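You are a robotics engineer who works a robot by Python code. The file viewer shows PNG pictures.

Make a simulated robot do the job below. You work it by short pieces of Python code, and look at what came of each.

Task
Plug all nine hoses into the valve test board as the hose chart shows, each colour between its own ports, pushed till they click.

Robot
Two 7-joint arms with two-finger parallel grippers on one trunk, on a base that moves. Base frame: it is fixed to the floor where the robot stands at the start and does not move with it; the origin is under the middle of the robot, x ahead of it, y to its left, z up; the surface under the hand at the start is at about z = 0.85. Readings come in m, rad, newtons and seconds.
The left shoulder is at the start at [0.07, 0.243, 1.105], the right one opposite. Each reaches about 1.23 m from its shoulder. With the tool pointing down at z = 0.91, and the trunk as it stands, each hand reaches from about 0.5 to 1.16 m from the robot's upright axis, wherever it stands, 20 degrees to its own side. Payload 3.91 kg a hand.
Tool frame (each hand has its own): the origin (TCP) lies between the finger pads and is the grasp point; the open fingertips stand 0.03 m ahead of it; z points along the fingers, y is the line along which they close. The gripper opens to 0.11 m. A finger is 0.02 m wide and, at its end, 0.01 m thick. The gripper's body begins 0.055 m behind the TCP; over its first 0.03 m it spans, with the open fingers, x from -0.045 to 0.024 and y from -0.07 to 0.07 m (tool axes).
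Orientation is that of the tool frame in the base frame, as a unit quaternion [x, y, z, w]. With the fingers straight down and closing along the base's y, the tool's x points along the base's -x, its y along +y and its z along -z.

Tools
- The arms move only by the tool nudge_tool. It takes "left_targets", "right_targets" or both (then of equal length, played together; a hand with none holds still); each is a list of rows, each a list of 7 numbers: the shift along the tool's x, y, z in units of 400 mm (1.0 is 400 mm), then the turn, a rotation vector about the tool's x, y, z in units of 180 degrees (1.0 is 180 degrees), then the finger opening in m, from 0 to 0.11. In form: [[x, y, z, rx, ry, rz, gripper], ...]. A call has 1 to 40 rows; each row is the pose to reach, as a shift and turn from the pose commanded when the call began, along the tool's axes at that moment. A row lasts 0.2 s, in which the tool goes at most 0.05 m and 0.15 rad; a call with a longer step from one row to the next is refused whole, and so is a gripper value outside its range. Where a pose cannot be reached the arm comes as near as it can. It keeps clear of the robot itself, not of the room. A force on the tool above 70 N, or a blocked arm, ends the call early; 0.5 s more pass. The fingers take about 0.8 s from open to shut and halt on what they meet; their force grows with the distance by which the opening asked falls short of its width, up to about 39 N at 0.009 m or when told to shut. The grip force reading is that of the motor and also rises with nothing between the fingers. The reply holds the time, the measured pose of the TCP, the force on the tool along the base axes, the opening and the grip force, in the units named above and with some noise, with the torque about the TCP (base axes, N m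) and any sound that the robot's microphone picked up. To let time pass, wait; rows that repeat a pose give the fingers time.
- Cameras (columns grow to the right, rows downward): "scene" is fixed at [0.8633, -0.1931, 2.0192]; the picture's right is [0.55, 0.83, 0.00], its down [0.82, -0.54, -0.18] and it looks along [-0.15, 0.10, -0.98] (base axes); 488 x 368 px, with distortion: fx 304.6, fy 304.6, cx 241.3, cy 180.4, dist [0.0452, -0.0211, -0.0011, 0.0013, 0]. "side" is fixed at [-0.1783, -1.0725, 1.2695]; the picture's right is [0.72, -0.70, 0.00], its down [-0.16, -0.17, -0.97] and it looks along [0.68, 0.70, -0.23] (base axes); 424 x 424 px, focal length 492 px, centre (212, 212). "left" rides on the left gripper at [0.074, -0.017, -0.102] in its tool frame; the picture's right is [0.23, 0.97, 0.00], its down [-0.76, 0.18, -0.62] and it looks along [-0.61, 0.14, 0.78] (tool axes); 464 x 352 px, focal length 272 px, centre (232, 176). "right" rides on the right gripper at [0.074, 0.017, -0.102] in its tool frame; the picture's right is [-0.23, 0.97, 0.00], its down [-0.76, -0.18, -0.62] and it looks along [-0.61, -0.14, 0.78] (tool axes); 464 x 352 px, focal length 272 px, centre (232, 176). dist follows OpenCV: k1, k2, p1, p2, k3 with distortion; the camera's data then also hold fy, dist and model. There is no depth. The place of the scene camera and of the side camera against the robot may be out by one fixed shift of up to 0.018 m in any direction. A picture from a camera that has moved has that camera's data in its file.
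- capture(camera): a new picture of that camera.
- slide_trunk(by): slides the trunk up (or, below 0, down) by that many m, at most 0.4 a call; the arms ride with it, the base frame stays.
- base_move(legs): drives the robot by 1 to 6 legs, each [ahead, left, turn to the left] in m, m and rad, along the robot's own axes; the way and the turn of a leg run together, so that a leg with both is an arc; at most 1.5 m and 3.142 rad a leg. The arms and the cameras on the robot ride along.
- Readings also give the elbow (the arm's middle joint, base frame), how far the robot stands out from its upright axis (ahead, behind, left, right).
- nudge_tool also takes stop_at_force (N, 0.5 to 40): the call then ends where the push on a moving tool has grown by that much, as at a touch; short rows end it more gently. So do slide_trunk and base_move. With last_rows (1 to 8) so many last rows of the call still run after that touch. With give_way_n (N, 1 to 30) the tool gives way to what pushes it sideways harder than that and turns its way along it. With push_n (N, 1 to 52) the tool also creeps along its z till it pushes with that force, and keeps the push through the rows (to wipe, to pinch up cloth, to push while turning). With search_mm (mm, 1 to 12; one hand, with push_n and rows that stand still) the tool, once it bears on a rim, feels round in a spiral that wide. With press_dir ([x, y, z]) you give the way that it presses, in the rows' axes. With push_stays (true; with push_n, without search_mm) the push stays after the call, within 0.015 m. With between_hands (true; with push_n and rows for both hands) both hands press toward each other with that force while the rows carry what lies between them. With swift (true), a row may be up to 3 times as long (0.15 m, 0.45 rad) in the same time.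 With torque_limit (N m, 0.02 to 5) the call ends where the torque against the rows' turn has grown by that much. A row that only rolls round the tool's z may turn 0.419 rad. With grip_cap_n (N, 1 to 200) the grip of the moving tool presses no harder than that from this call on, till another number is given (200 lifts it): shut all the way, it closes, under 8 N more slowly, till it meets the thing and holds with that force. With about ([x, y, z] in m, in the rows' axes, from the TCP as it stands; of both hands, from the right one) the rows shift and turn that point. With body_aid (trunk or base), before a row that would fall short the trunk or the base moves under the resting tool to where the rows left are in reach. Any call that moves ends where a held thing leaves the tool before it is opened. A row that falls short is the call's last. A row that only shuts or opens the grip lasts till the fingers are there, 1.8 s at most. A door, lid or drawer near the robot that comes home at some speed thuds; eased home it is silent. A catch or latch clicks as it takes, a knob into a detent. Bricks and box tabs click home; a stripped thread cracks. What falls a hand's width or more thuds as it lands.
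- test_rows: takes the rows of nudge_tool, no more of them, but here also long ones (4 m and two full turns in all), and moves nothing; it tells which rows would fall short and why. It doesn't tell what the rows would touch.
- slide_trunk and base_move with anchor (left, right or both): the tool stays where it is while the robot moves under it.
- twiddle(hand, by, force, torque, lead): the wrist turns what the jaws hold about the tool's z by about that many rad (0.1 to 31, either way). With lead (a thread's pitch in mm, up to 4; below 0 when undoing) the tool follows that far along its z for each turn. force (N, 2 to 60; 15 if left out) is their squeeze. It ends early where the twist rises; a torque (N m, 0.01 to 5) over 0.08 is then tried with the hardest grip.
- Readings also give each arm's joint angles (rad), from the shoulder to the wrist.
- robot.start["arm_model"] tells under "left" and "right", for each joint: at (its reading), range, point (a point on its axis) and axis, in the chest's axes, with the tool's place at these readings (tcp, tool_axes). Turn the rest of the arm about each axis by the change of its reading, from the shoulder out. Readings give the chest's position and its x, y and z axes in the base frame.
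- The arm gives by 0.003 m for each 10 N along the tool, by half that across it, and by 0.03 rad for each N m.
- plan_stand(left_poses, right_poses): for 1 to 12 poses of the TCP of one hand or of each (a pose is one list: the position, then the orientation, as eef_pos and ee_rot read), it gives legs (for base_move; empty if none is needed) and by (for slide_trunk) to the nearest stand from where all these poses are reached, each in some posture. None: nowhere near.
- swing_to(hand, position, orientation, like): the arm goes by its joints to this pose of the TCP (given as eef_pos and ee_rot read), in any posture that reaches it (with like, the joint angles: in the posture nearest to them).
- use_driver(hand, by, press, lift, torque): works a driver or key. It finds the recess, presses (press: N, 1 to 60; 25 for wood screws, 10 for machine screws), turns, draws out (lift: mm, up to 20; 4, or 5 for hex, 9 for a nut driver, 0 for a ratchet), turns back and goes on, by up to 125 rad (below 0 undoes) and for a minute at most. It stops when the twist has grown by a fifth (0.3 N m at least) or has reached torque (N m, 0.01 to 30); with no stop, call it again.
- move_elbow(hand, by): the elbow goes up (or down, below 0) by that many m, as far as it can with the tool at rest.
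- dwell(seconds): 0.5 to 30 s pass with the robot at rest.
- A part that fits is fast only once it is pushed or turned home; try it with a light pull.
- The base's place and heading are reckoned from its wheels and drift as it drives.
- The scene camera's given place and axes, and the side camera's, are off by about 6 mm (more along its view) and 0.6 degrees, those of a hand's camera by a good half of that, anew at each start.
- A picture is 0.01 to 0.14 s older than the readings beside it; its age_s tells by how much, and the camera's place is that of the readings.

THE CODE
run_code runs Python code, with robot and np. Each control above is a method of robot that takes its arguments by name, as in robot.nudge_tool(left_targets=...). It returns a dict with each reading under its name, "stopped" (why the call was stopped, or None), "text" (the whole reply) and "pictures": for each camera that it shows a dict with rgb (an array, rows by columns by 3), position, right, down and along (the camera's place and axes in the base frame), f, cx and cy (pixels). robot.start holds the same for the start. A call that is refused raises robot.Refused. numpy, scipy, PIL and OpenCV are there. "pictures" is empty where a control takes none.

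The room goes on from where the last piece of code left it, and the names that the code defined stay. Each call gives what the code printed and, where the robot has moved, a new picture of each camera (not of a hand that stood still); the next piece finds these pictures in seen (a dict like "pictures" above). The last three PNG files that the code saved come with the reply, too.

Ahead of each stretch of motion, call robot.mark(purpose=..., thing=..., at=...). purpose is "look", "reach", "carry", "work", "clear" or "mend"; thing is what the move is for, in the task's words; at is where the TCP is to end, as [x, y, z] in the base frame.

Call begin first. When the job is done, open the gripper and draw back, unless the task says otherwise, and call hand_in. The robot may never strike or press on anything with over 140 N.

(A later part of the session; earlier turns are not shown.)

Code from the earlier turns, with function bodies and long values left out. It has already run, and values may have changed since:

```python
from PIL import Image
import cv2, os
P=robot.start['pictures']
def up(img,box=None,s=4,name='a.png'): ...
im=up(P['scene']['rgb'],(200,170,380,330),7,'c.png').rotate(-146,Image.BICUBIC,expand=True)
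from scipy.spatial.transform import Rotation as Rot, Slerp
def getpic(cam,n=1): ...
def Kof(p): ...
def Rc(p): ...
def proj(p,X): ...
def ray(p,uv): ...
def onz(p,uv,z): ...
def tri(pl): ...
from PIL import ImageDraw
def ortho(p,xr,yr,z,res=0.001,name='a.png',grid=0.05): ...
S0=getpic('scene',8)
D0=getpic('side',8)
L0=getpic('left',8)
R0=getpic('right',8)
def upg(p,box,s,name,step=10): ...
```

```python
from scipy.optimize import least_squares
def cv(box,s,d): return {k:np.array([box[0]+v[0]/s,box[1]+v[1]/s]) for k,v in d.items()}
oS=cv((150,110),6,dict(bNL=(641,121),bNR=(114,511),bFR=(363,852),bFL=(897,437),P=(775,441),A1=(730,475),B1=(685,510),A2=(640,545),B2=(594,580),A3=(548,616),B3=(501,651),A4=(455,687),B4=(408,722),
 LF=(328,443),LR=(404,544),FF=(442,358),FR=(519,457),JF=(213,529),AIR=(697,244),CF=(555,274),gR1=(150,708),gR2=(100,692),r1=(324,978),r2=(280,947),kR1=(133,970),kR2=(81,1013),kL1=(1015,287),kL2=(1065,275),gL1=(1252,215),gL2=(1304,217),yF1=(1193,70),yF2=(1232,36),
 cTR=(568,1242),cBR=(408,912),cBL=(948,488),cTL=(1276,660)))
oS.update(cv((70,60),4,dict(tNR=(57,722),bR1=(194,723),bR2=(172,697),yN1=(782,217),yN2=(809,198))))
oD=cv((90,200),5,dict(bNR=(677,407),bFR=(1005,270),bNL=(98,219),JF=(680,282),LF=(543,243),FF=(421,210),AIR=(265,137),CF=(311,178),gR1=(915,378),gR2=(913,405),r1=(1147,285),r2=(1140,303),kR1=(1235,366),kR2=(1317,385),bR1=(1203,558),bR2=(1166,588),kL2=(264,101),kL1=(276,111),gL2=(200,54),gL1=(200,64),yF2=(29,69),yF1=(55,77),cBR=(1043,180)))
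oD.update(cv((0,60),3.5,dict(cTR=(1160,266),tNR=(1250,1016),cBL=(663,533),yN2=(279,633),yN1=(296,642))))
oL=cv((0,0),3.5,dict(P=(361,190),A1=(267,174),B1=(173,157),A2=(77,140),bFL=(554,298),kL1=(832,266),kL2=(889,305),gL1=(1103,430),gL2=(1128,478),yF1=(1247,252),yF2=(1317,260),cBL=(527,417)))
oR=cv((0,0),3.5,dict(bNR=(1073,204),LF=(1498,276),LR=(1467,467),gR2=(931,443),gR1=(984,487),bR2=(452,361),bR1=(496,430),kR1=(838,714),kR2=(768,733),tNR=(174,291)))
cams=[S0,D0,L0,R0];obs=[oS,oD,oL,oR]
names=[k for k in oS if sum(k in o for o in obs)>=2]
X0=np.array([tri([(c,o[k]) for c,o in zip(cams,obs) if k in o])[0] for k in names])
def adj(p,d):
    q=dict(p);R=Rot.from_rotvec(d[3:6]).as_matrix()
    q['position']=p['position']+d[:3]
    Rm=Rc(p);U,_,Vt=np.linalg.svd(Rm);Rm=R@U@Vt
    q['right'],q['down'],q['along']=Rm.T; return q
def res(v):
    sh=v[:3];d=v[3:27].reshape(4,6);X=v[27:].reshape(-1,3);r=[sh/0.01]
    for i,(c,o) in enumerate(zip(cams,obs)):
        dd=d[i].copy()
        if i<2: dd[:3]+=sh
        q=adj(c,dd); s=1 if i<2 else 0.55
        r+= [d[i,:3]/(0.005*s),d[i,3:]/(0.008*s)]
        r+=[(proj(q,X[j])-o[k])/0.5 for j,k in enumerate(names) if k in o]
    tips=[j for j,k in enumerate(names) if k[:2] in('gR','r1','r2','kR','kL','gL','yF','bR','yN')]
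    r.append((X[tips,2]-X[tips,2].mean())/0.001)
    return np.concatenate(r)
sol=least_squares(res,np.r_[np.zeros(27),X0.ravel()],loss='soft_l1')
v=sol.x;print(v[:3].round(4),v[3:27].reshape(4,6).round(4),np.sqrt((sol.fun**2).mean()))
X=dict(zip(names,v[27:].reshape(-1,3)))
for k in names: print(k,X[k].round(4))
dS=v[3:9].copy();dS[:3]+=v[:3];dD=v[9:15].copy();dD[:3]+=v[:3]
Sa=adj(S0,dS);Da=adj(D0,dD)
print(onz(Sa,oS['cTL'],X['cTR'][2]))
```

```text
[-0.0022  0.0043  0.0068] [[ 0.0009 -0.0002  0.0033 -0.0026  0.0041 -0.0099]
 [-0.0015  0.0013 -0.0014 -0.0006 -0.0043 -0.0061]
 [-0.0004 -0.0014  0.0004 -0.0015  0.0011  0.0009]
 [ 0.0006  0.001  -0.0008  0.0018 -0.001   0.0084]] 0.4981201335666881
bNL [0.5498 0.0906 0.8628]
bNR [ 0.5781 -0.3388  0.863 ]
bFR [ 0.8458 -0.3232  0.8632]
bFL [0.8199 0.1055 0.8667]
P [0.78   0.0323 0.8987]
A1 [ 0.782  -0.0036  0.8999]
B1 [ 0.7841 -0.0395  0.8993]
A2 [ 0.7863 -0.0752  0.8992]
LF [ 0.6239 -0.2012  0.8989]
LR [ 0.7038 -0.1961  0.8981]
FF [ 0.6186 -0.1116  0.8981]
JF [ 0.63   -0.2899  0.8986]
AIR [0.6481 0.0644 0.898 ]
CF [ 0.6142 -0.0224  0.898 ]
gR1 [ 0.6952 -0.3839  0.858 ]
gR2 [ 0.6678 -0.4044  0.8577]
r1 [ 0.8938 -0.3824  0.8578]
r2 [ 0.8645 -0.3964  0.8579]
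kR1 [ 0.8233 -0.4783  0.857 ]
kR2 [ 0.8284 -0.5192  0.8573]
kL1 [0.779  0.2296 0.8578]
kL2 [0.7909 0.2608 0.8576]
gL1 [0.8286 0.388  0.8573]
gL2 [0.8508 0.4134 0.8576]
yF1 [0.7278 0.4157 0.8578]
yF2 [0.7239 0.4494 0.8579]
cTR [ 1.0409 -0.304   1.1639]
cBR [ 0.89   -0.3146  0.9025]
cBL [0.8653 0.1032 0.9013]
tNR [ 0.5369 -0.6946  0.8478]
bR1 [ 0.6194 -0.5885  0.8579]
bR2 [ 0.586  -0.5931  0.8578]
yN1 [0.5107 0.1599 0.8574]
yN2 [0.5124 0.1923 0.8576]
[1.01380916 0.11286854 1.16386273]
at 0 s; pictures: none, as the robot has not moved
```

```python
def ortho(p,xr,yr,z,res=0.001,name='a.png',grid=0.05,marks=None):
    xs=np.arange(xr[1],xr[0],-res); ys=np.arange(yr[1],yr[0],-res)
    X_,Y_=np.meshgrid(xs,ys,indexing='ij')
    uv=proj(p,np.stack([X_,Y_,np.full_like(X_,z)],-1)).astype(np.float32)
    o=cv2.remap(p['rgb'],uv[...,0]-0.5,uv[...,1]-0.5,cv2.INTER_CUBIC)
    im=Image.fromarray(o)
    d=ImageDraw.Draw(im,'RGBA')
    if grid:
        for x in np.arange(np.ceil(xr[0]/grid)*grid,xr[1],grid):
            v=(xr[1]-x)/res; d.line([(0,v),(im.width,v)],fill=(0,255,255,50)); d.text((2,v),'%.3f'%x,fill=(255,255,255,255))
        for y in np.arange(np.ceil(yr[0]/grid)*grid,yr[1],grid):
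            u=(yr[1]-y)/res; d.line([(u,0),(u,im.height)],fill=(0,255,255,50)); d.text((u,2),'%.3f'%y,fill=(255,255,255,255))
    for m in (marks if marks is not None else []):
        u=(yr[1]-m[1])/res; v=(xr[1]-m[0])/res; d.ellipse([u-3,v-3,u+3,v+3],outline=(255,0,255,255))
    if name: im.save(name)
    return im
La=adj(L0,v[15:21]);Ra=adj(R0,v[21:27])
ortho(Ra,(0.55,0.76),(-0.61,-0.34),0.8577,0.0002,'a.png',0.01)
ortho(La,(0.70,0.90),(0.19,0.48),0.8577,0.0002,'b.png',0.01)
upg(S0,(100,100,488,368),4,'c.png',20)
# banner: side (713,98),(1272,94),(1268,172) 
for uv in [(1272/3.5,60+94/3.5),(1268/3.5,60+172/3.5),(713/3.5,60+98/3.5)]:
    d=ray(Da,uv)[0]
    for x in (1.05,1.1,1.15):
        Xb=Da['position']+d*(x-Da['position'][0])/d[0]; print(Xb.round(3),proj(Sa,Xb).round(0))
```

```text
[ 1.05  -0.387  1.298] [216. 360.]
[ 1.1   -0.36   1.299] [239. 374.]
[ 1.15  -0.332  1.3  ] [263. 387.]
[ 1.05  -0.389  1.24 ] [217. 350.]
[ 1.1   -0.361  1.238] [239. 362.]
[ 1.15  -0.334  1.237] [261. 375.]
[1.05  0.229 1.3  ] [434. 202.]
[1.1   0.281 1.301] [466. 208.]
[1.15  0.334 1.302] [499. 213.]
at 0 s; pictures: a.png, b.png, c.png
```

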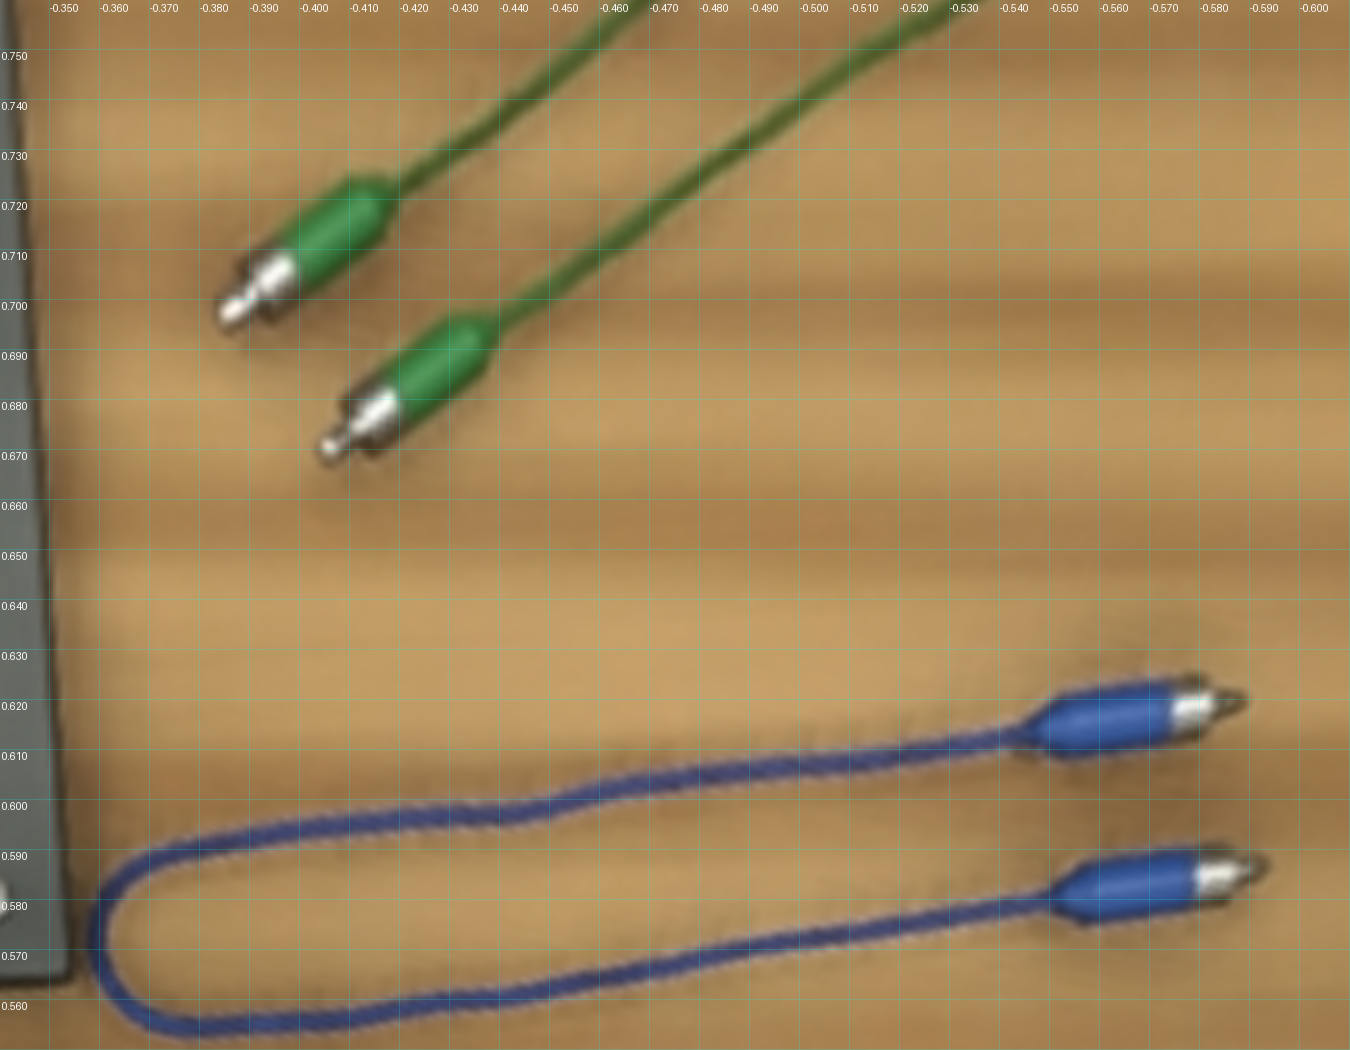

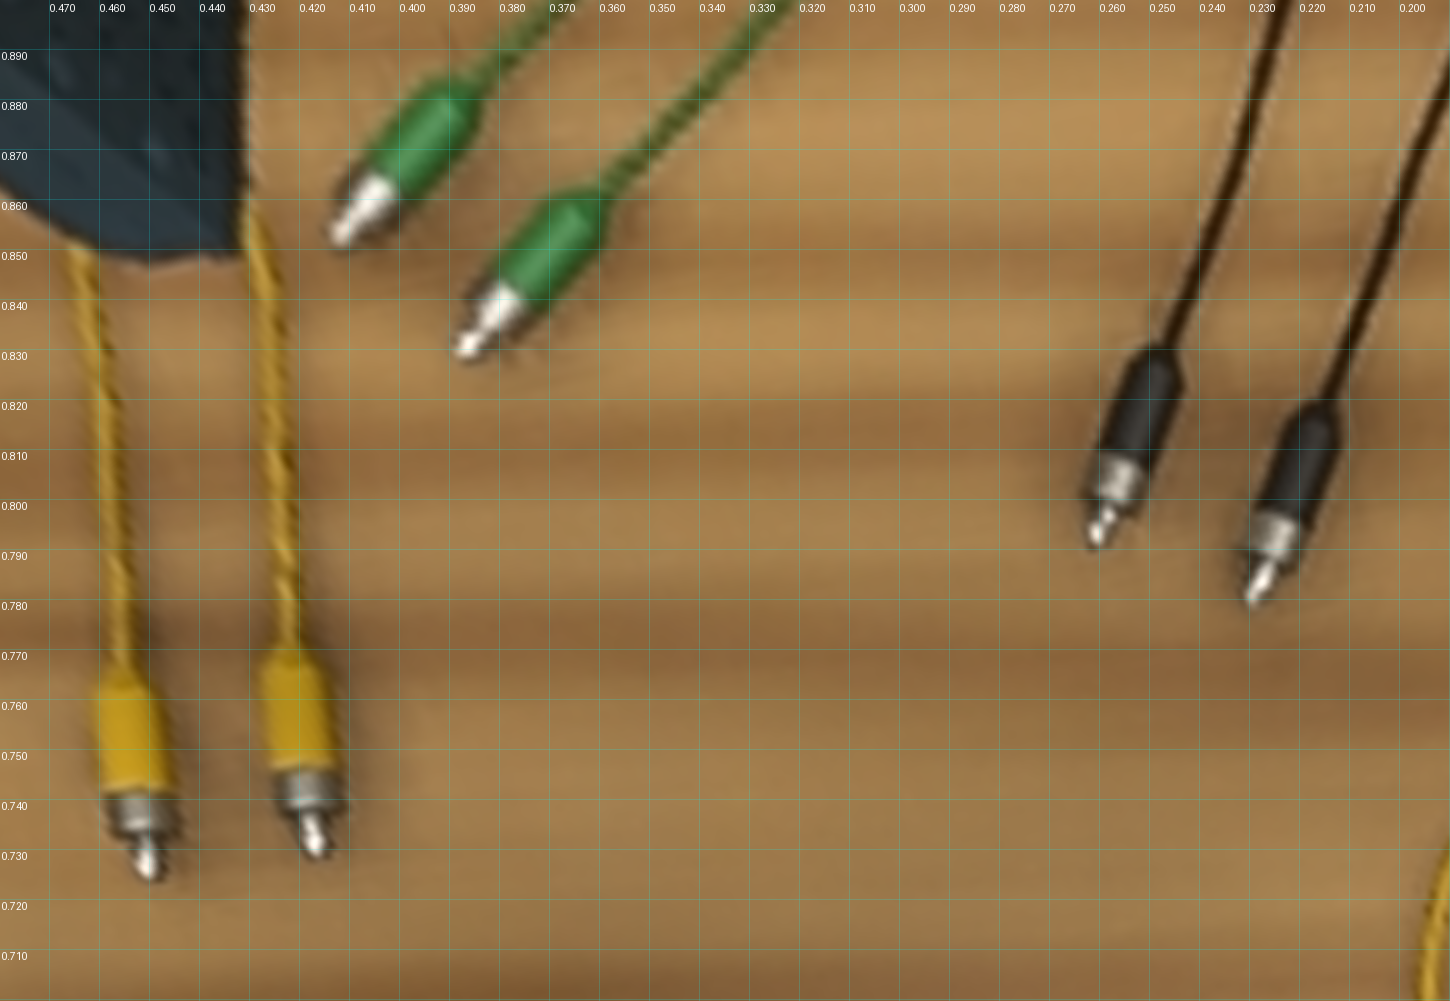

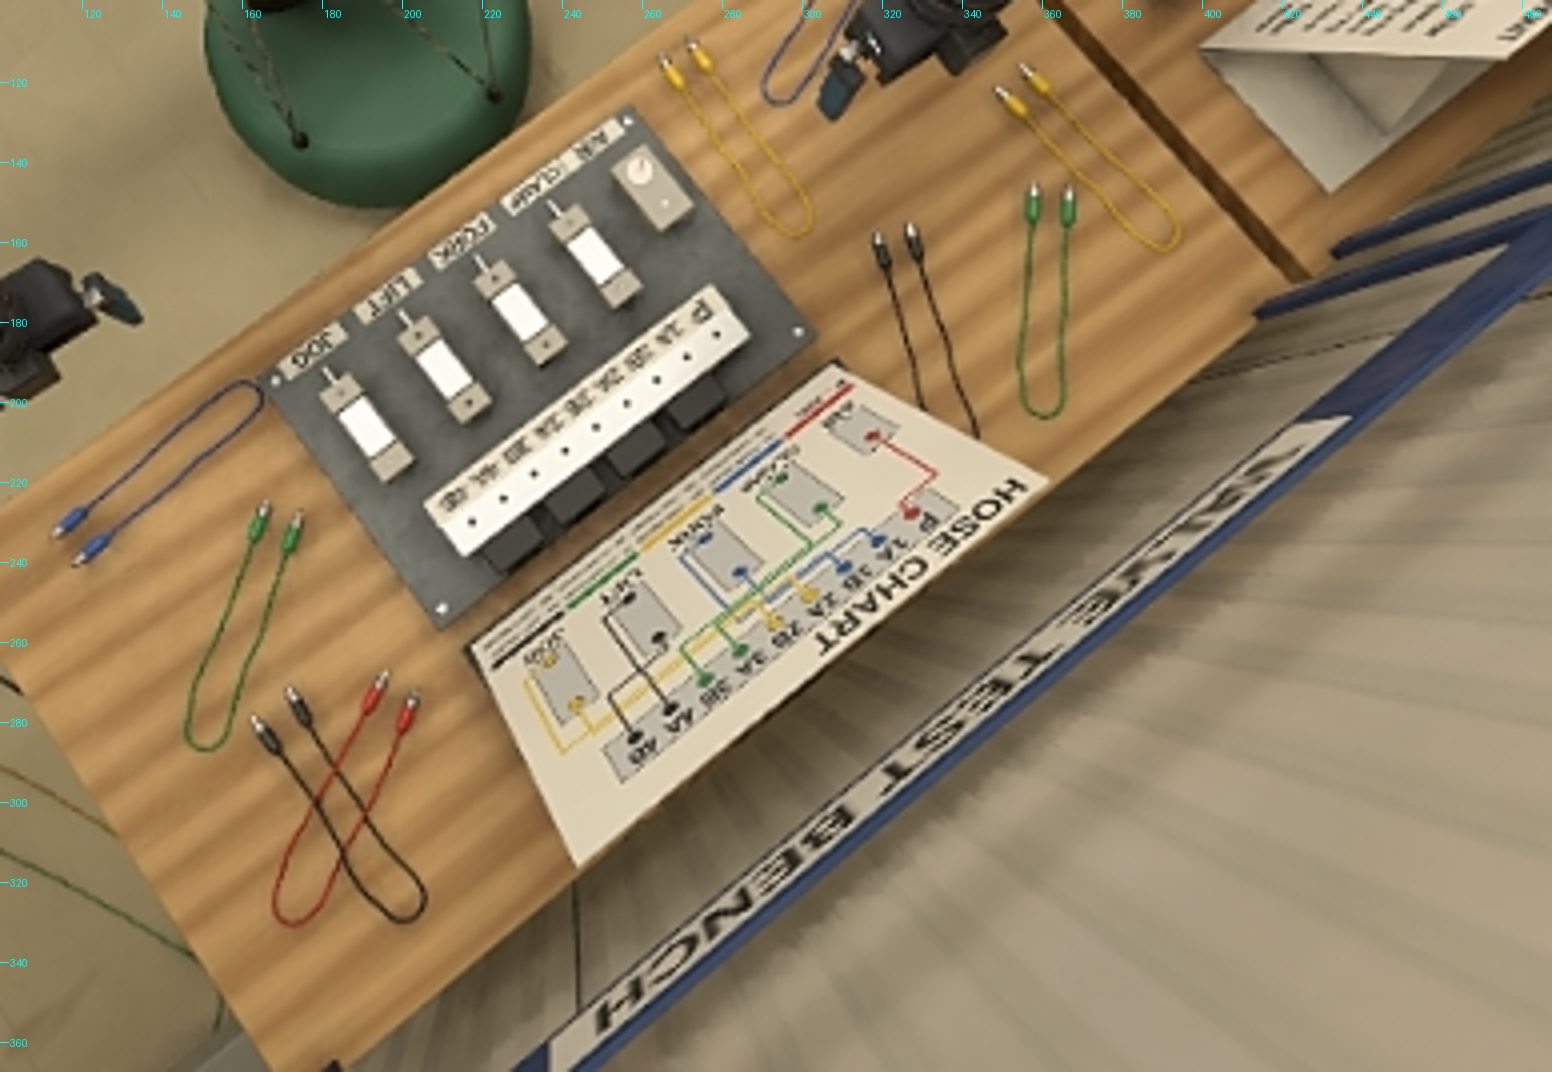

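```python
AM=robot.start['arm_model']
class Arm:
    def __init__(s,h):
        m=AM[h];s.q0=np.array(m['at']);s.lo,s.hi=np.array(m['range']).T
        s.p=np.array(m['point']);s.a=np.array(m['axis']);s.a/=np.linalg.norm(s.a,axis=1,keepdims=True)
        s.tcp=np.array(m['tcp']);U,_,Vt=np.linalg.svd(np.array(m['tool_axes']).T);s.R=U@Vt
        s.K=[np.array([[0,-a[2],a[1]],[a[2],0,-a[0]],[-a[1],a[0],0]]) for a in s.a]
    def fk(s,q):
        R=np.eye(3);t=np.zeros(3);P=[];A=[]
        for i in range(7):
            P.append(R@s.p[i]+t);A.append(R@s.a[i])
            d=q[i]-s.q0[i];Ri=np.eye(3)+np.sin(d)*s.K[i]+(1-np.cos(d))*s.K[i]@s.K[i]
            t=t+R@(s.p[i]-Ri@s.p[i]);R=R@Ri
        return R@s.tcp+t,R@s.R,np.array(P),np.array(A)
    def ik(s,p,R,q,it=60,mg=0.03,ns=0.0):
        q=np.array(q,float);mid=(s.lo+s.hi)/2;hr=(s.hi-s.lo)/2
        for k in range(it):
            t,Rr,P,A=s.fk(q)
            e=np.r_[p-t,0.3*cv2.Rodrigues(R@Rr.T)[0].ravel()]
            if np.linalg.norm(e)<2e-4 and (ns==0 or k>it-10): break
            J=np.vstack([np.cross(A,t-P).T,0.3*A.T])
            w=np.ones(7)
            for _ in range(2):
                Jw=J*w;Ji=Jw.T@np.linalg.inv(Jw@Jw.T+1e-4*np.eye(6));dq=w*(Ji@e)
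                if ns and k<it-12: dq+=w*((np.eye(7)-Ji@Jw)@(-ns*((q-mid)/hr)**5))
                bad=((q<=s.lo+mg+1e-6)&(dq<0))|((q>=s.hi-mg-1e-6)&(dq>0))
                if not bad.any(): break
                w[bad]=0
            n=np.abs(dq).max()
            if n>0.3: dq*=0.3/n
            q=np.clip(q+dq,s.lo+mg,s.hi-mg)
        return q,np.linalg.norm(e)
    def margin(s,q): return np.minimum(q-s.lo,s.hi-q).min()
ARM={h:Arm(h) for h in('left','right')}
kz=np.array([0,0,1.])
ZT=0.851
def unit(v): v=np.array(v,float); return v/np.linalg.norm(v)
def pickpose(tip,a,al,back=0.026,clr=0.001):
    a=unit([a[0],a[1],0]);z=np.cos(al)*a-np.sin(al)*kz;x=np.sin(al)*a+np.cos(al)*kz
    c=np.array([tip[0],tip[1],ZT+clr])-back*a
    return c+0.01*x-0.03*z,np.array([x,np.cross(z,x),z]).T
def insR(yaw,al):
    # yaw: horizontal direction in which the fingers point
    h=np.array([np.cos(yaw),np.sin(yaw),0]);z=np.sin(al)*h-np.cos(al)*kz;x=-np.cos(al)*h-np.sin(al)*kz
    return np.array([x,np.cross(z,x),z]).T
PL={'yF':('left',X['yF1'],(-1,-0.1)),'gL':('left',X['gL1'],(-0.77,0.64)),'kL':('left',X['kL1'],(-0.94,0.33)),'yN':('left',X['yN2'],(-1,0)),'bL':('left',np.array([0.50,0.41,0]),(-0.45,0.89)),
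 'r':('right',X['r2'],(-0.5,0.87)),'kR':('right',X['kR1'],(-1,0)),'gR':('right',X['gR1'],(-0.6,0.8)),'bR':('right',X['bR1'],(0.14,-1))}
rng=np.random.default_rng(0)
def best(h,p,R,ch,n=10):
    A=ARM[h];out=[]
    for i in range(n):
        q,e=A.ik(p-ch,R,rng.uniform(A.lo,A.hi),it=70,ns=0.3)
        if e<1e-3: out.append((A.margin(q),q))
    out.sort(key=lambda t:-t[0]);return out
import time
t0=time.time()
for al in (35,45):
  for bx,bz in ((0,0.2),(0,0.37),(0.15,0.2),(0.15,0.37)):
    ch=np.array([0.015+bx,0,1.10+bz]);s=''
    for k,(h,tip,a) in PL.items():
        p,R=pickpose(tip,a,np.radians(al));o=best(h,p,R,ch,6)
        s+=' %s:%s'%(k,'%.2f'%o[0][0] if o else '--  ')
    print(al,bx,bz,s)
print(time.time()-t0)
```

```text
35 0 0.2  yF:0.13 gL:--   kL:0.03 yN:--   bL:--   r:0.18 kR:0.03 gR:0.40 bR:0.37
35 0 0.37  yF:0.13 gL:0.19 kL:0.03 yN:0.35 bL:0.16 r:--   kR:--   gR:0.45 bR:0.27
35 0.15 0.2  yF:0.15 gL:0.09 kL:0.14 yN:0.39 bL:0.07 r:0.46 kR:0.09 gR:0.55 bR:0.24
35 0.15 0.37  yF:0.24 gL:0.16 kL:0.19 yN:0.45 bL:0.24 r:0.37 kR:0.22 gR:0.60 bR:0.03
45 0 0.2  yF:0.16 gL:0.13 kL:0.13 yN:0.38 bL:0.05 r:0.39 kR:0.11 gR:0.19 bR:0.27
45 0 0.37  yF:0.24 gL:0.20 kL:0.18 yN:0.45 bL:0.15 r:0.37 kR:--   gR:0.48 bR:0.45
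45 0.15 0.2  yF:0.25 gL:--   kL:0.23 yN:0.33 bL:--   r:0.23 kR:0.17 gR:0.63 bR:0.22
45 0.15 0.37  yF:0.36 gL:0.26 kL:0.31 yN:0.52 bL:0.25 r:0.57 kR:0.26 gR:0.75 bR:0.04
11.906776189804077
at 0 s; pictures: none, as the robot has not moved
```

```python
AL=np.radians(35)
def slerp(R0,R1,t): return R0@Rot.from_rotvec(t*Rot.from_matrix(R0.T@R1).as_rotvec()).as_matrix()
def follow(h,q,p0,R0,p1,R1,ch,n=10):
    A=ARM[h];m=9;E=0
    for t in np.linspace(0,1,n+1)[1:]:
        q,e=A.ik(p0+(p1-p0)*t-ch,slerp(R0,R1,t),q,it=22,ns=0.15);m=min(m,A.margin(q));E=max(E,e)
    return q,m,E
Rdown=np.diag([-1.,1,-1])
for bx,by,bz in ((0.15,0,0.3),(0.15,-0.08,0.3),(0.2,-0.08,0.3),(0.2,-0.08,0.37),(0.15,-0.08,0.37),(0.2,-0.08,0.22)):
    ch=np.array([0.015+bx,by,1.10+bz]);print('stand',bx,by,bz)
    s=''
    for k,(h,tip,a) in PL.items():
        A=ARM[h];q=A.q0.copy();p0=A.tcp+ch
        pi=np.array([0.76,-0.1,0.95]);Ri=insR(0,AL)
        q,m0,e0=follow(h,q,p0,Rdown,pi,Ri,ch)
        p,R=pickpose(tip,a,AL)
        q1,m,e=follow(h,q,pi,Ri,p,R,ch)
        s+=' %s:%.2f%s'%(k,A.margin(q1),'!' if e>2e-3 else '')
        if k in('kL','kR'): print('   ',k,q.round(2),q1.round(2),(A.fk(q1)[2][[3,5]]+ch).round(2).tolist())
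    print(s)
def toolpose(r,h): return np.array(r[h+'_eef_pos']),Rot.from_quat(r[h+'_ee_rot']).as_matrix()
for h,p in(('left',L0),('right',R0)):
    t,R=toolpose(robot.start,h)
    print(h,(R.T@(p['position']-t)).round(4),(R.T@Rc(p)).T.round(4))
    print([ (proj(p,t+R@np.array([x,y,0.03]))*3.5).round(0).tolist() for y in(-0.055,0.055) for x in(0.01,-0.01)])
```

```text
stand 0.15 0 0.3
    kL [ 1.42  0.25 -2.05  2.01 -2.53  1.41 -1.11] [ 1.28  0.52 -1.95  1.37 -1.23  1.85 -2.61] [[0.69, 0.48, 1.25], [0.97, 0.16, 0.99]]
    kR [-1.12  2.54  0.5   2.33 -2.65  0.79 -0.97] [-1.12  2.54  0.15  1.62 -0.65  1.18 -2.97] [[0.64, -0.54, 1.57], [0.91, -0.49, 1.15]]
 yF:0.20 gL:0.03! kL:0.16 yN:0.44 bL:0.19 r:0.03! kR:0.03! gR:0.03! bR:0.03!
stand 0.15 -0.08 0.3
    kL [ 1.37  0.44 -2.01  2.11 -2.62  1.42 -1.2 ] [ 1.29  0.62 -1.96  1.38 -1.29  1.86 -2.7 ] [[0.67, 0.45, 1.26], [0.97, 0.16, 0.99]]
    kR [-1.12  2.54  0.59  2.34 -2.55  0.78 -1.03] [-1.12  2.54  0.23  1.68 -0.64  1.16 -2.89] [[0.65, -0.62, 1.57], [0.91, -0.52, 1.15]]
 yF:0.16 gL:0.03! kL:0.14 yN:0.39 bL:0.15 r:0.03! kR:0.03! gR:0.03! bR:0.03!
stand 0.2 -0.08 0.3
    kL [ 1.37  0.41 -2.06  2.19 -2.64  1.48 -1.11] [ 1.27  0.69 -1.95  1.52 -1.3   1.83 -2.62] [[0.69, 0.48, 1.26], [0.97, 0.16, 0.99]]
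    kR [-1.12  2.54  0.58  2.41 -2.59  0.82 -0.97] [-1.12  2.54  0.2   1.73 -0.64  1.14 -2.88] [[0.7, -0.62, 1.57], [0.93, -0.52, 1.14]]
 yF:0.19 gL:0.03! kL:0.17 yN:0.42 bL:0.14 r:0.03! kR:0.03! gR:0.03! bR:0.03!
stand 0.2 -0.08 0.37
    kL [ 1.26  0.41 -2.08  2.09 -2.75  1.44 -1.12] [ 1.17  0.63 -1.93  1.4  -1.36  1.8  -2.67] [[0.69, 0.46, 1.28], [0.97, 0.16, 0.99]]
    kR [-1.12  2.54  0.49  2.38 -2.68  0.73 -0.92] [-1.12  2.54  0.15  1.77 -0.65  1.01 -2.89] [[0.69, -0.62, 1.64], [0.9, -0.53, 1.19]]
 yF:0.24 gL:0.03! kL:0.21 yN:0.45 bL:0.22 r:0.03! kR:0.03! gR:0.03! bR:0.03!
stand 0.15 -0.08 0.37
    kL [ 1.26  0.43 -2.03  2.02 -2.72  1.37 -1.21] [ 1.19  0.57 -1.93  1.26 -1.35  1.83 -2.76] [[0.66, 0.43, 1.28], [0.97, 0.16, 0.99]]
    kR [-1.12  2.54  0.51  2.32 -2.64  0.69 -0.97] [-1.12  2.54  0.18  1.72 -0.65  1.03 -2.9 ] [[0.65, -0.62, 1.64], [0.88, -0.53, 1.21]]
 yF:0.20 gL:0.03! kL:0.17 yN:0.42 bL:0.16 r:0.03! kR:0.03! gR:0.03! bR:0.03!
stand 0.2 -0.08 0.22
    kL [ 1.51  0.42 -2.03  2.27 -2.5   1.5  -1.1 ] [ 1.39  0.73 -1.98  1.63 -1.22  1.87 -2.57] [[0.69, 0.5, 1.23], [0.97, 0.16, 0.99]]
    kR [-1.12  2.54  0.7   2.44 -2.47  0.94 -1.03] [-1.12  2.54  0.26  1.69 -0.63  1.3  -2.86] [[0.7, -0.62, 1.49], [0.96, -0.5, 1.08]]
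 yF:0.12 gL:0.03! kL:0.13 yN:0.34 bL:0.05 r:0.03! kR:0.03! gR:0.03! bR:0.03!
left [ 0.0744 -0.0174 -0.1019] [[ 2.271e-01  9.740e-01  2.000e-04]
 [-7.627e-01  1.780e-01 -6.218e-01]
 [-6.057e-01  1.410e-01  7.831e-01]]
[[457.0, 341.0], [457.0, 461.0], [1161.0, 491.0], [1109.0, 589.0]]
right [ 0.0745  0.0172 -0.1013] [[-0.2272  0.9738 -0.    ]
 [-0.7601 -0.1774 -0.6252]
 [-0.6088 -0.1421  0.7805]]
[[464.0, 489.0], [516.0, 587.0], [1171.0, 339.0], [1170.0, 459.0]]
at 0 s; pictures: none, as the robot has not moved
```

```python
ch=np.array([0.015+0.19,-0.04,1.10+0.35])
for h in('left','right'):
    A=ARM[h]
    pi=np.array([0.72,-0.1,0.95]);Ri=insR(0,AL)
    sols=best(h,pi,Ri,ch,30);seen_=[]
    for m,q in sols:
        if any(np.abs(q-s).max()<0.8 for s in seen_): continue
        seen_.append(q);s=''
        for k,(hh,tip,a) in PL.items():
            if hh!=h: continue
            p,R=pickpose(tip,a,AL)
            q1,m1,e=follow(h,q,pi,Ri,p,R,ch,12)
            s+=' %s:%.2f/%.2f%s'%(k,m1,A.margin(q1),'!' if e>2e-3 else '')
        print(h,round(m,2),q.round(2),(A.fk(q)[2][3]+ch).round(2),s)
    for k,(hh,tip,a) in PL.items():
        if hh!=h: continue
        p,R=pickpose(tip,a,AL);o=best(h,p,R,ch,10);seen_=[]
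        for m,q in o:
            if any(np.abs(q-s).max()<0.8 for s in seen_): continue
            seen_.append(q);print('    ',k,round(m,2),q.round(2),(A.fk(q)[2][3]+ch).round(2))
```

```text
left 0.39 [-0.02  0.09 -0.77  2.12 -0.36 -1.59  0.69] [0.29 0.23 0.91]  yF:0.09/0.19 gL:0.04/0.14 kL:0.05/0.18 yN:0.04/0.39 bL:0.03/0.18
left 0.32 [ 0.74  0.44 -1.53  2.12  0.15 -1.69  1.55] [0.61 0.4  1.08]  yF:0.21/0.21 gL:0.15/0.15 kL:0.19/0.19 yN:0.33/0.42 bL:0.10/0.10
left 0.21 [ 1.36  0.27 -2.16  2.12 -2.66  1.47 -0.97] [0.78 0.32 1.32]  yF:0.23/0.23 gL:0.03/0.03! kL:0.20/0.20 yN:0.29/0.45 bL:0.21/0.21
left 0.11 [-0.06  0.05 -0.72  2.12  2.75  1.57 -2.51] [0.27 0.21 0.91]  yF:0.03/0.03! gL:0.03/0.03! kL:0.03/0.03! yN:0.03/0.03! bL:0.03/0.03!
     yF 0.24 [ 1.08  0.95 -1.76  1.41  1.88 -1.77  0.54] [0.57 0.62 1.28]
     yF 0.24 [ 1.07  0.95 -1.76  1.41 -1.26  1.77 -2.6 ] [0.57 0.62 1.28]
     gL 0.03 [ 0.49 -0.37  0.67  1.36 -1.51 -1.87 -1.36] [0.54 0.03 1.01]
     gL 0.03 [ 0.5  -0.37  0.68  1.36  1.63  1.86  1.78] [0.54 0.03 1.02]
     kL 0.21 [ 1.21  0.59 -1.95  1.4   1.84 -1.8   0.51] [0.7  0.47 1.28]
     yN 0.45 [ 0.89  0.9  -1.74  1.95 -1.38  1.56 -2.1 ] [0.55 0.6  1.22]
     yN 0.43 [ 0.87  0.9  -1.71  1.95  1.75 -1.57  1.04] [0.54 0.6  1.21]
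     bL 0.12 [-0.36 -0.28  0.24  2.14  2.    1.75  1.51] [0.12 0.06 0.95]
     bL 0.09 [ 1.05  0.99 -2.11  2.14  1.03 -1.92  0.36] [0.54 0.64 1.27]
right 0.27 [ 0.68  0.69 -1.47  2.24  0.14 -1.56  1.49] [ 0.55 -0.6   1.11]  r:0.29/0.47 kR:0.15/0.15 gR:0.27/0.61 bR:0.12/0.12
right 0.27 [-0.04  0.33 -0.67  2.24 -0.17 -1.55  0.72] [ 0.28 -0.43  0.93]  r:0.29/0.40 kR:0.13/0.13 gR:0.27/0.51 bR:0.11/0.11
right 0.03 [ 1.24  0.59 -2.08  2.24 -2.83  1.45 -1.17] [ 0.7  -0.56  1.29]  r:0.14/0.56 kR:0.16/0.16 gR:0.13/0.69 bR:0.03/0.03!
right 0.03 [-0.24 -0.01 -0.41  2.24  2.83  1.45 -2.83] [ 0.18 -0.26  0.92]  r:0.03/0.03! kR:0.03/0.03! gR:0.03/0.03! bR:0.03/0.03!
     r 0.52 [ 0.75  0.9  -1.19  1.25 -1.01  1.48 -2.01] [ 0.53 -0.68  1.2 ]
     r 0.47 [ 0.67  0.88 -1.04  1.25  2.05 -1.54  1.16] [ 0.51 -0.68  1.17]
     kR 0.17 [ 1.16  0.76 -1.84  1.16  1.89 -1.84  0.39] [ 0.65 -0.63  1.28]
     kR 0.17 [ 1.15  0.76 -1.83  1.16 -1.26  1.84 -2.75] [ 0.64 -0.63  1.28]
     kR 0.09 [ 1.19 -0.31  1.91  1.16  1.    1.67  2.36] [ 0.75 -0.15  1.25]
     gR 0.67 [ 0.63  1.11 -1.27  1.63  2.11 -1.34  1.11] [ 0.44 -0.75  1.24]
     gR 0.6 [ 0.5   1.09 -1.08  1.64 -1.1   1.4  -1.99] [ 0.42 -0.74  1.21]
     gR 0.17 [ 1.38 -0.24  2.3   1.64 -1.8  -1.66 -0.47] [ 0.79 -0.18  1.33]
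     gR 0.16 [ 1.38 -0.24  2.29  1.64  1.35  1.67  2.67] [ 0.78 -0.18  1.33]
     bR 0.4 [-0.4   0.11  0.15  2.11 -0.77 -1.49 -1.83] [ 0.1  -0.35  0.94]
     bR 0.34 [-0.36 -0.06  0.27  2.11  2.3   1.35  1.18] [ 0.11 -0.26  0.93]
     bR 0.1 [ 0.63  1.18 -1.6   2.11  0.26 -1.9  -0.49] [ 0.41 -0.77  1.26]
     bR 0.03 [ 0.77  1.18 -1.77  2.11 -2.83  1.89  2.72] [ 0.43 -0.77  1.27]
at 0 s; pictures: none, as the robot has not moved
```

```python
VIEWS=[]  # all hand-camera pictures, for calibration
def show(r,hs=('left','right')):
    s='t=%.1f stopped=%s'%(r['t'],r['stopped'])
    for h in hs:
        s+='\n %s p=%s F=%s w=%.4f gf=%.1f q=%s elb=%s'%(h,np.round(r[h+'_eef_pos'],4),np.round(r[h+'_ft_force'],1),r[h+'_gripper_width'],r[h+'_gripper_force'],np.round(r[h+'_joint angles'],2),np.round(r[h+'_elbow'],2))
    print(s)
robot.mark(purpose='reach',thing='black hose',at=[0.72,-0.43,1.48])
r=robot.slide_trunk(by=0.35);show(r)
L1=getpic('left',4);R1=getpic('right',4)
r=robot.base_move(legs=[[0.19,0,0]]);print(r['text']);last=r
```

```text
t=4.7 stopped=None
 left p=[0.7125 0.2038 1.5558] F=[0.2 0.5 0.2] w=0.1097 gf=0.0 q=[ 1.72  0.77 -1.18  1.83 -1.33  2.01 -2.01] elb=[0.48 0.6  1.53]
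 right p=[ 0.532  -0.4312  1.4829] F=[-0.3  0.  -0.3] w=0.1099 gf=0.0 q=[-0.04  2.02  0.3   2.21 -1.07  1.48 -2.45] elb=[ 0.12 -0.72  1.7 ]
t: 7.0
left_eef_pos: [0.9041, 0.2028, 1.5564]
left_ee_rot: [-0.001, 1.0, 0.001, 0.0]
left_ft_force: [1.1, 0.3, -1.1]
left_moment: [-0.01, -0.01, 0.0]
left_gripper_width: 0.1097
left_gripper_force: 0.0
left_joint angles: [1.721, 0.775, -1.18, 1.831, -1.326, 2.012, -2.009]
left_elbow: [0.667, 0.5959, 1.5316]
right_eef_pos: [0.7253, -0.4333, 1.4829]
right_ee_rot: [0.001, 1.0, 0.001, -0.001]
right_ft_force: [0.5, 0.2, 0.5]
right_moment: [0.0, 0.03, -0.05]
right_gripper_width: 0.1099
right_gripper_force: 0.1
right_joint angles: [-0.033, 2.019, 0.297, 2.213, -1.066, 1.491, -2.445]
right_elbow: [0.3087, -0.7269, 1.6967]
trunk travel left (down, up): [-0.9, 0.04]
robot x, y, heading: [0.1922, -0.0, -0.001]
stands out: [0.773, 0.27, 0.688, 0.827]
chest position: [0.2079, -0.0026, 1.4532]
chest axes: [[1.0, -0.0014, -0.0096], [0.0014, 1.0, 0.0014], [0.0096, -0.0014, 1.0]]
at 7 s; pictures: scene, right, left, side
```

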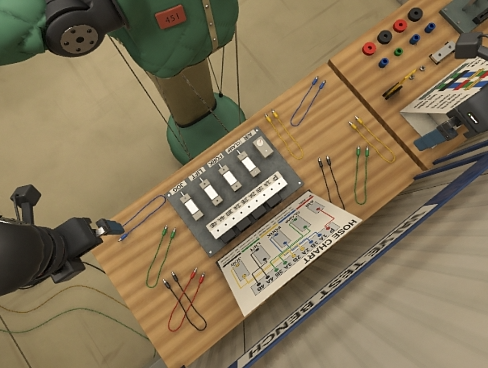

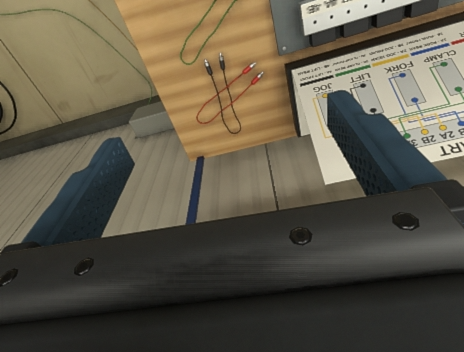

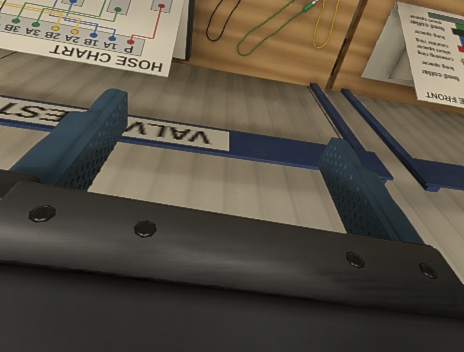

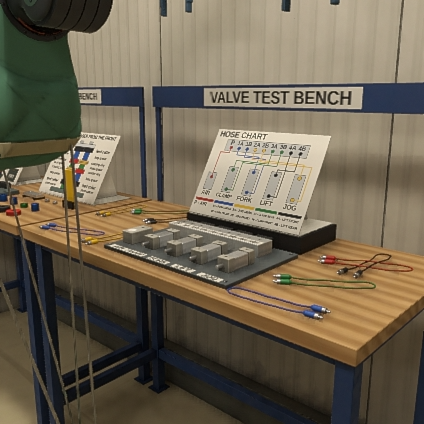

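```python
L2=getpic('left',6);R2=getpic('right',6);S1=getpic('scene',6);D1=getpic('side',6)
def chartview(p,name,res=0.0004):
    o=X['cBL'];u=X['cBR']-o;w=X['cTR']-X['cBR']
    U,W=np.meshgrid(np.arange(-0.03,1.03,res/0.42),np.arange(1.03,-0.05,-res/0.30))
    uv=proj(p,o+U[...,None]*u+W[...,None]*w).astype(np.float32)
    im=Image.fromarray(cv2.remap(p['rgb'],uv[...,0]-0.5,uv[...,1]-0.5,cv2.INTER_CUBIC))
    if name: im.save(name)
    return im
a=chartview(R2,None);b=chartview(L1,None);c=chartview(D1,None);d=chartview(R1,None)
W_=Image.new('RGB',(a.width*2,a.height*2));[W_.paste(i,(a.width*(k%2),a.height*(k//2))) for k,i in enumerate((a,b,c,d))];W_.resize((1700,int(1700*W_.height/W_.width))).save('a.png')
upg(R2,(170,30,290,150),9,'b.png')
upg(R1,(0,0,464,240),3.5,'c.png',20)
```

```text
at 7 s; pictures: a.png, b.png, c.png
```

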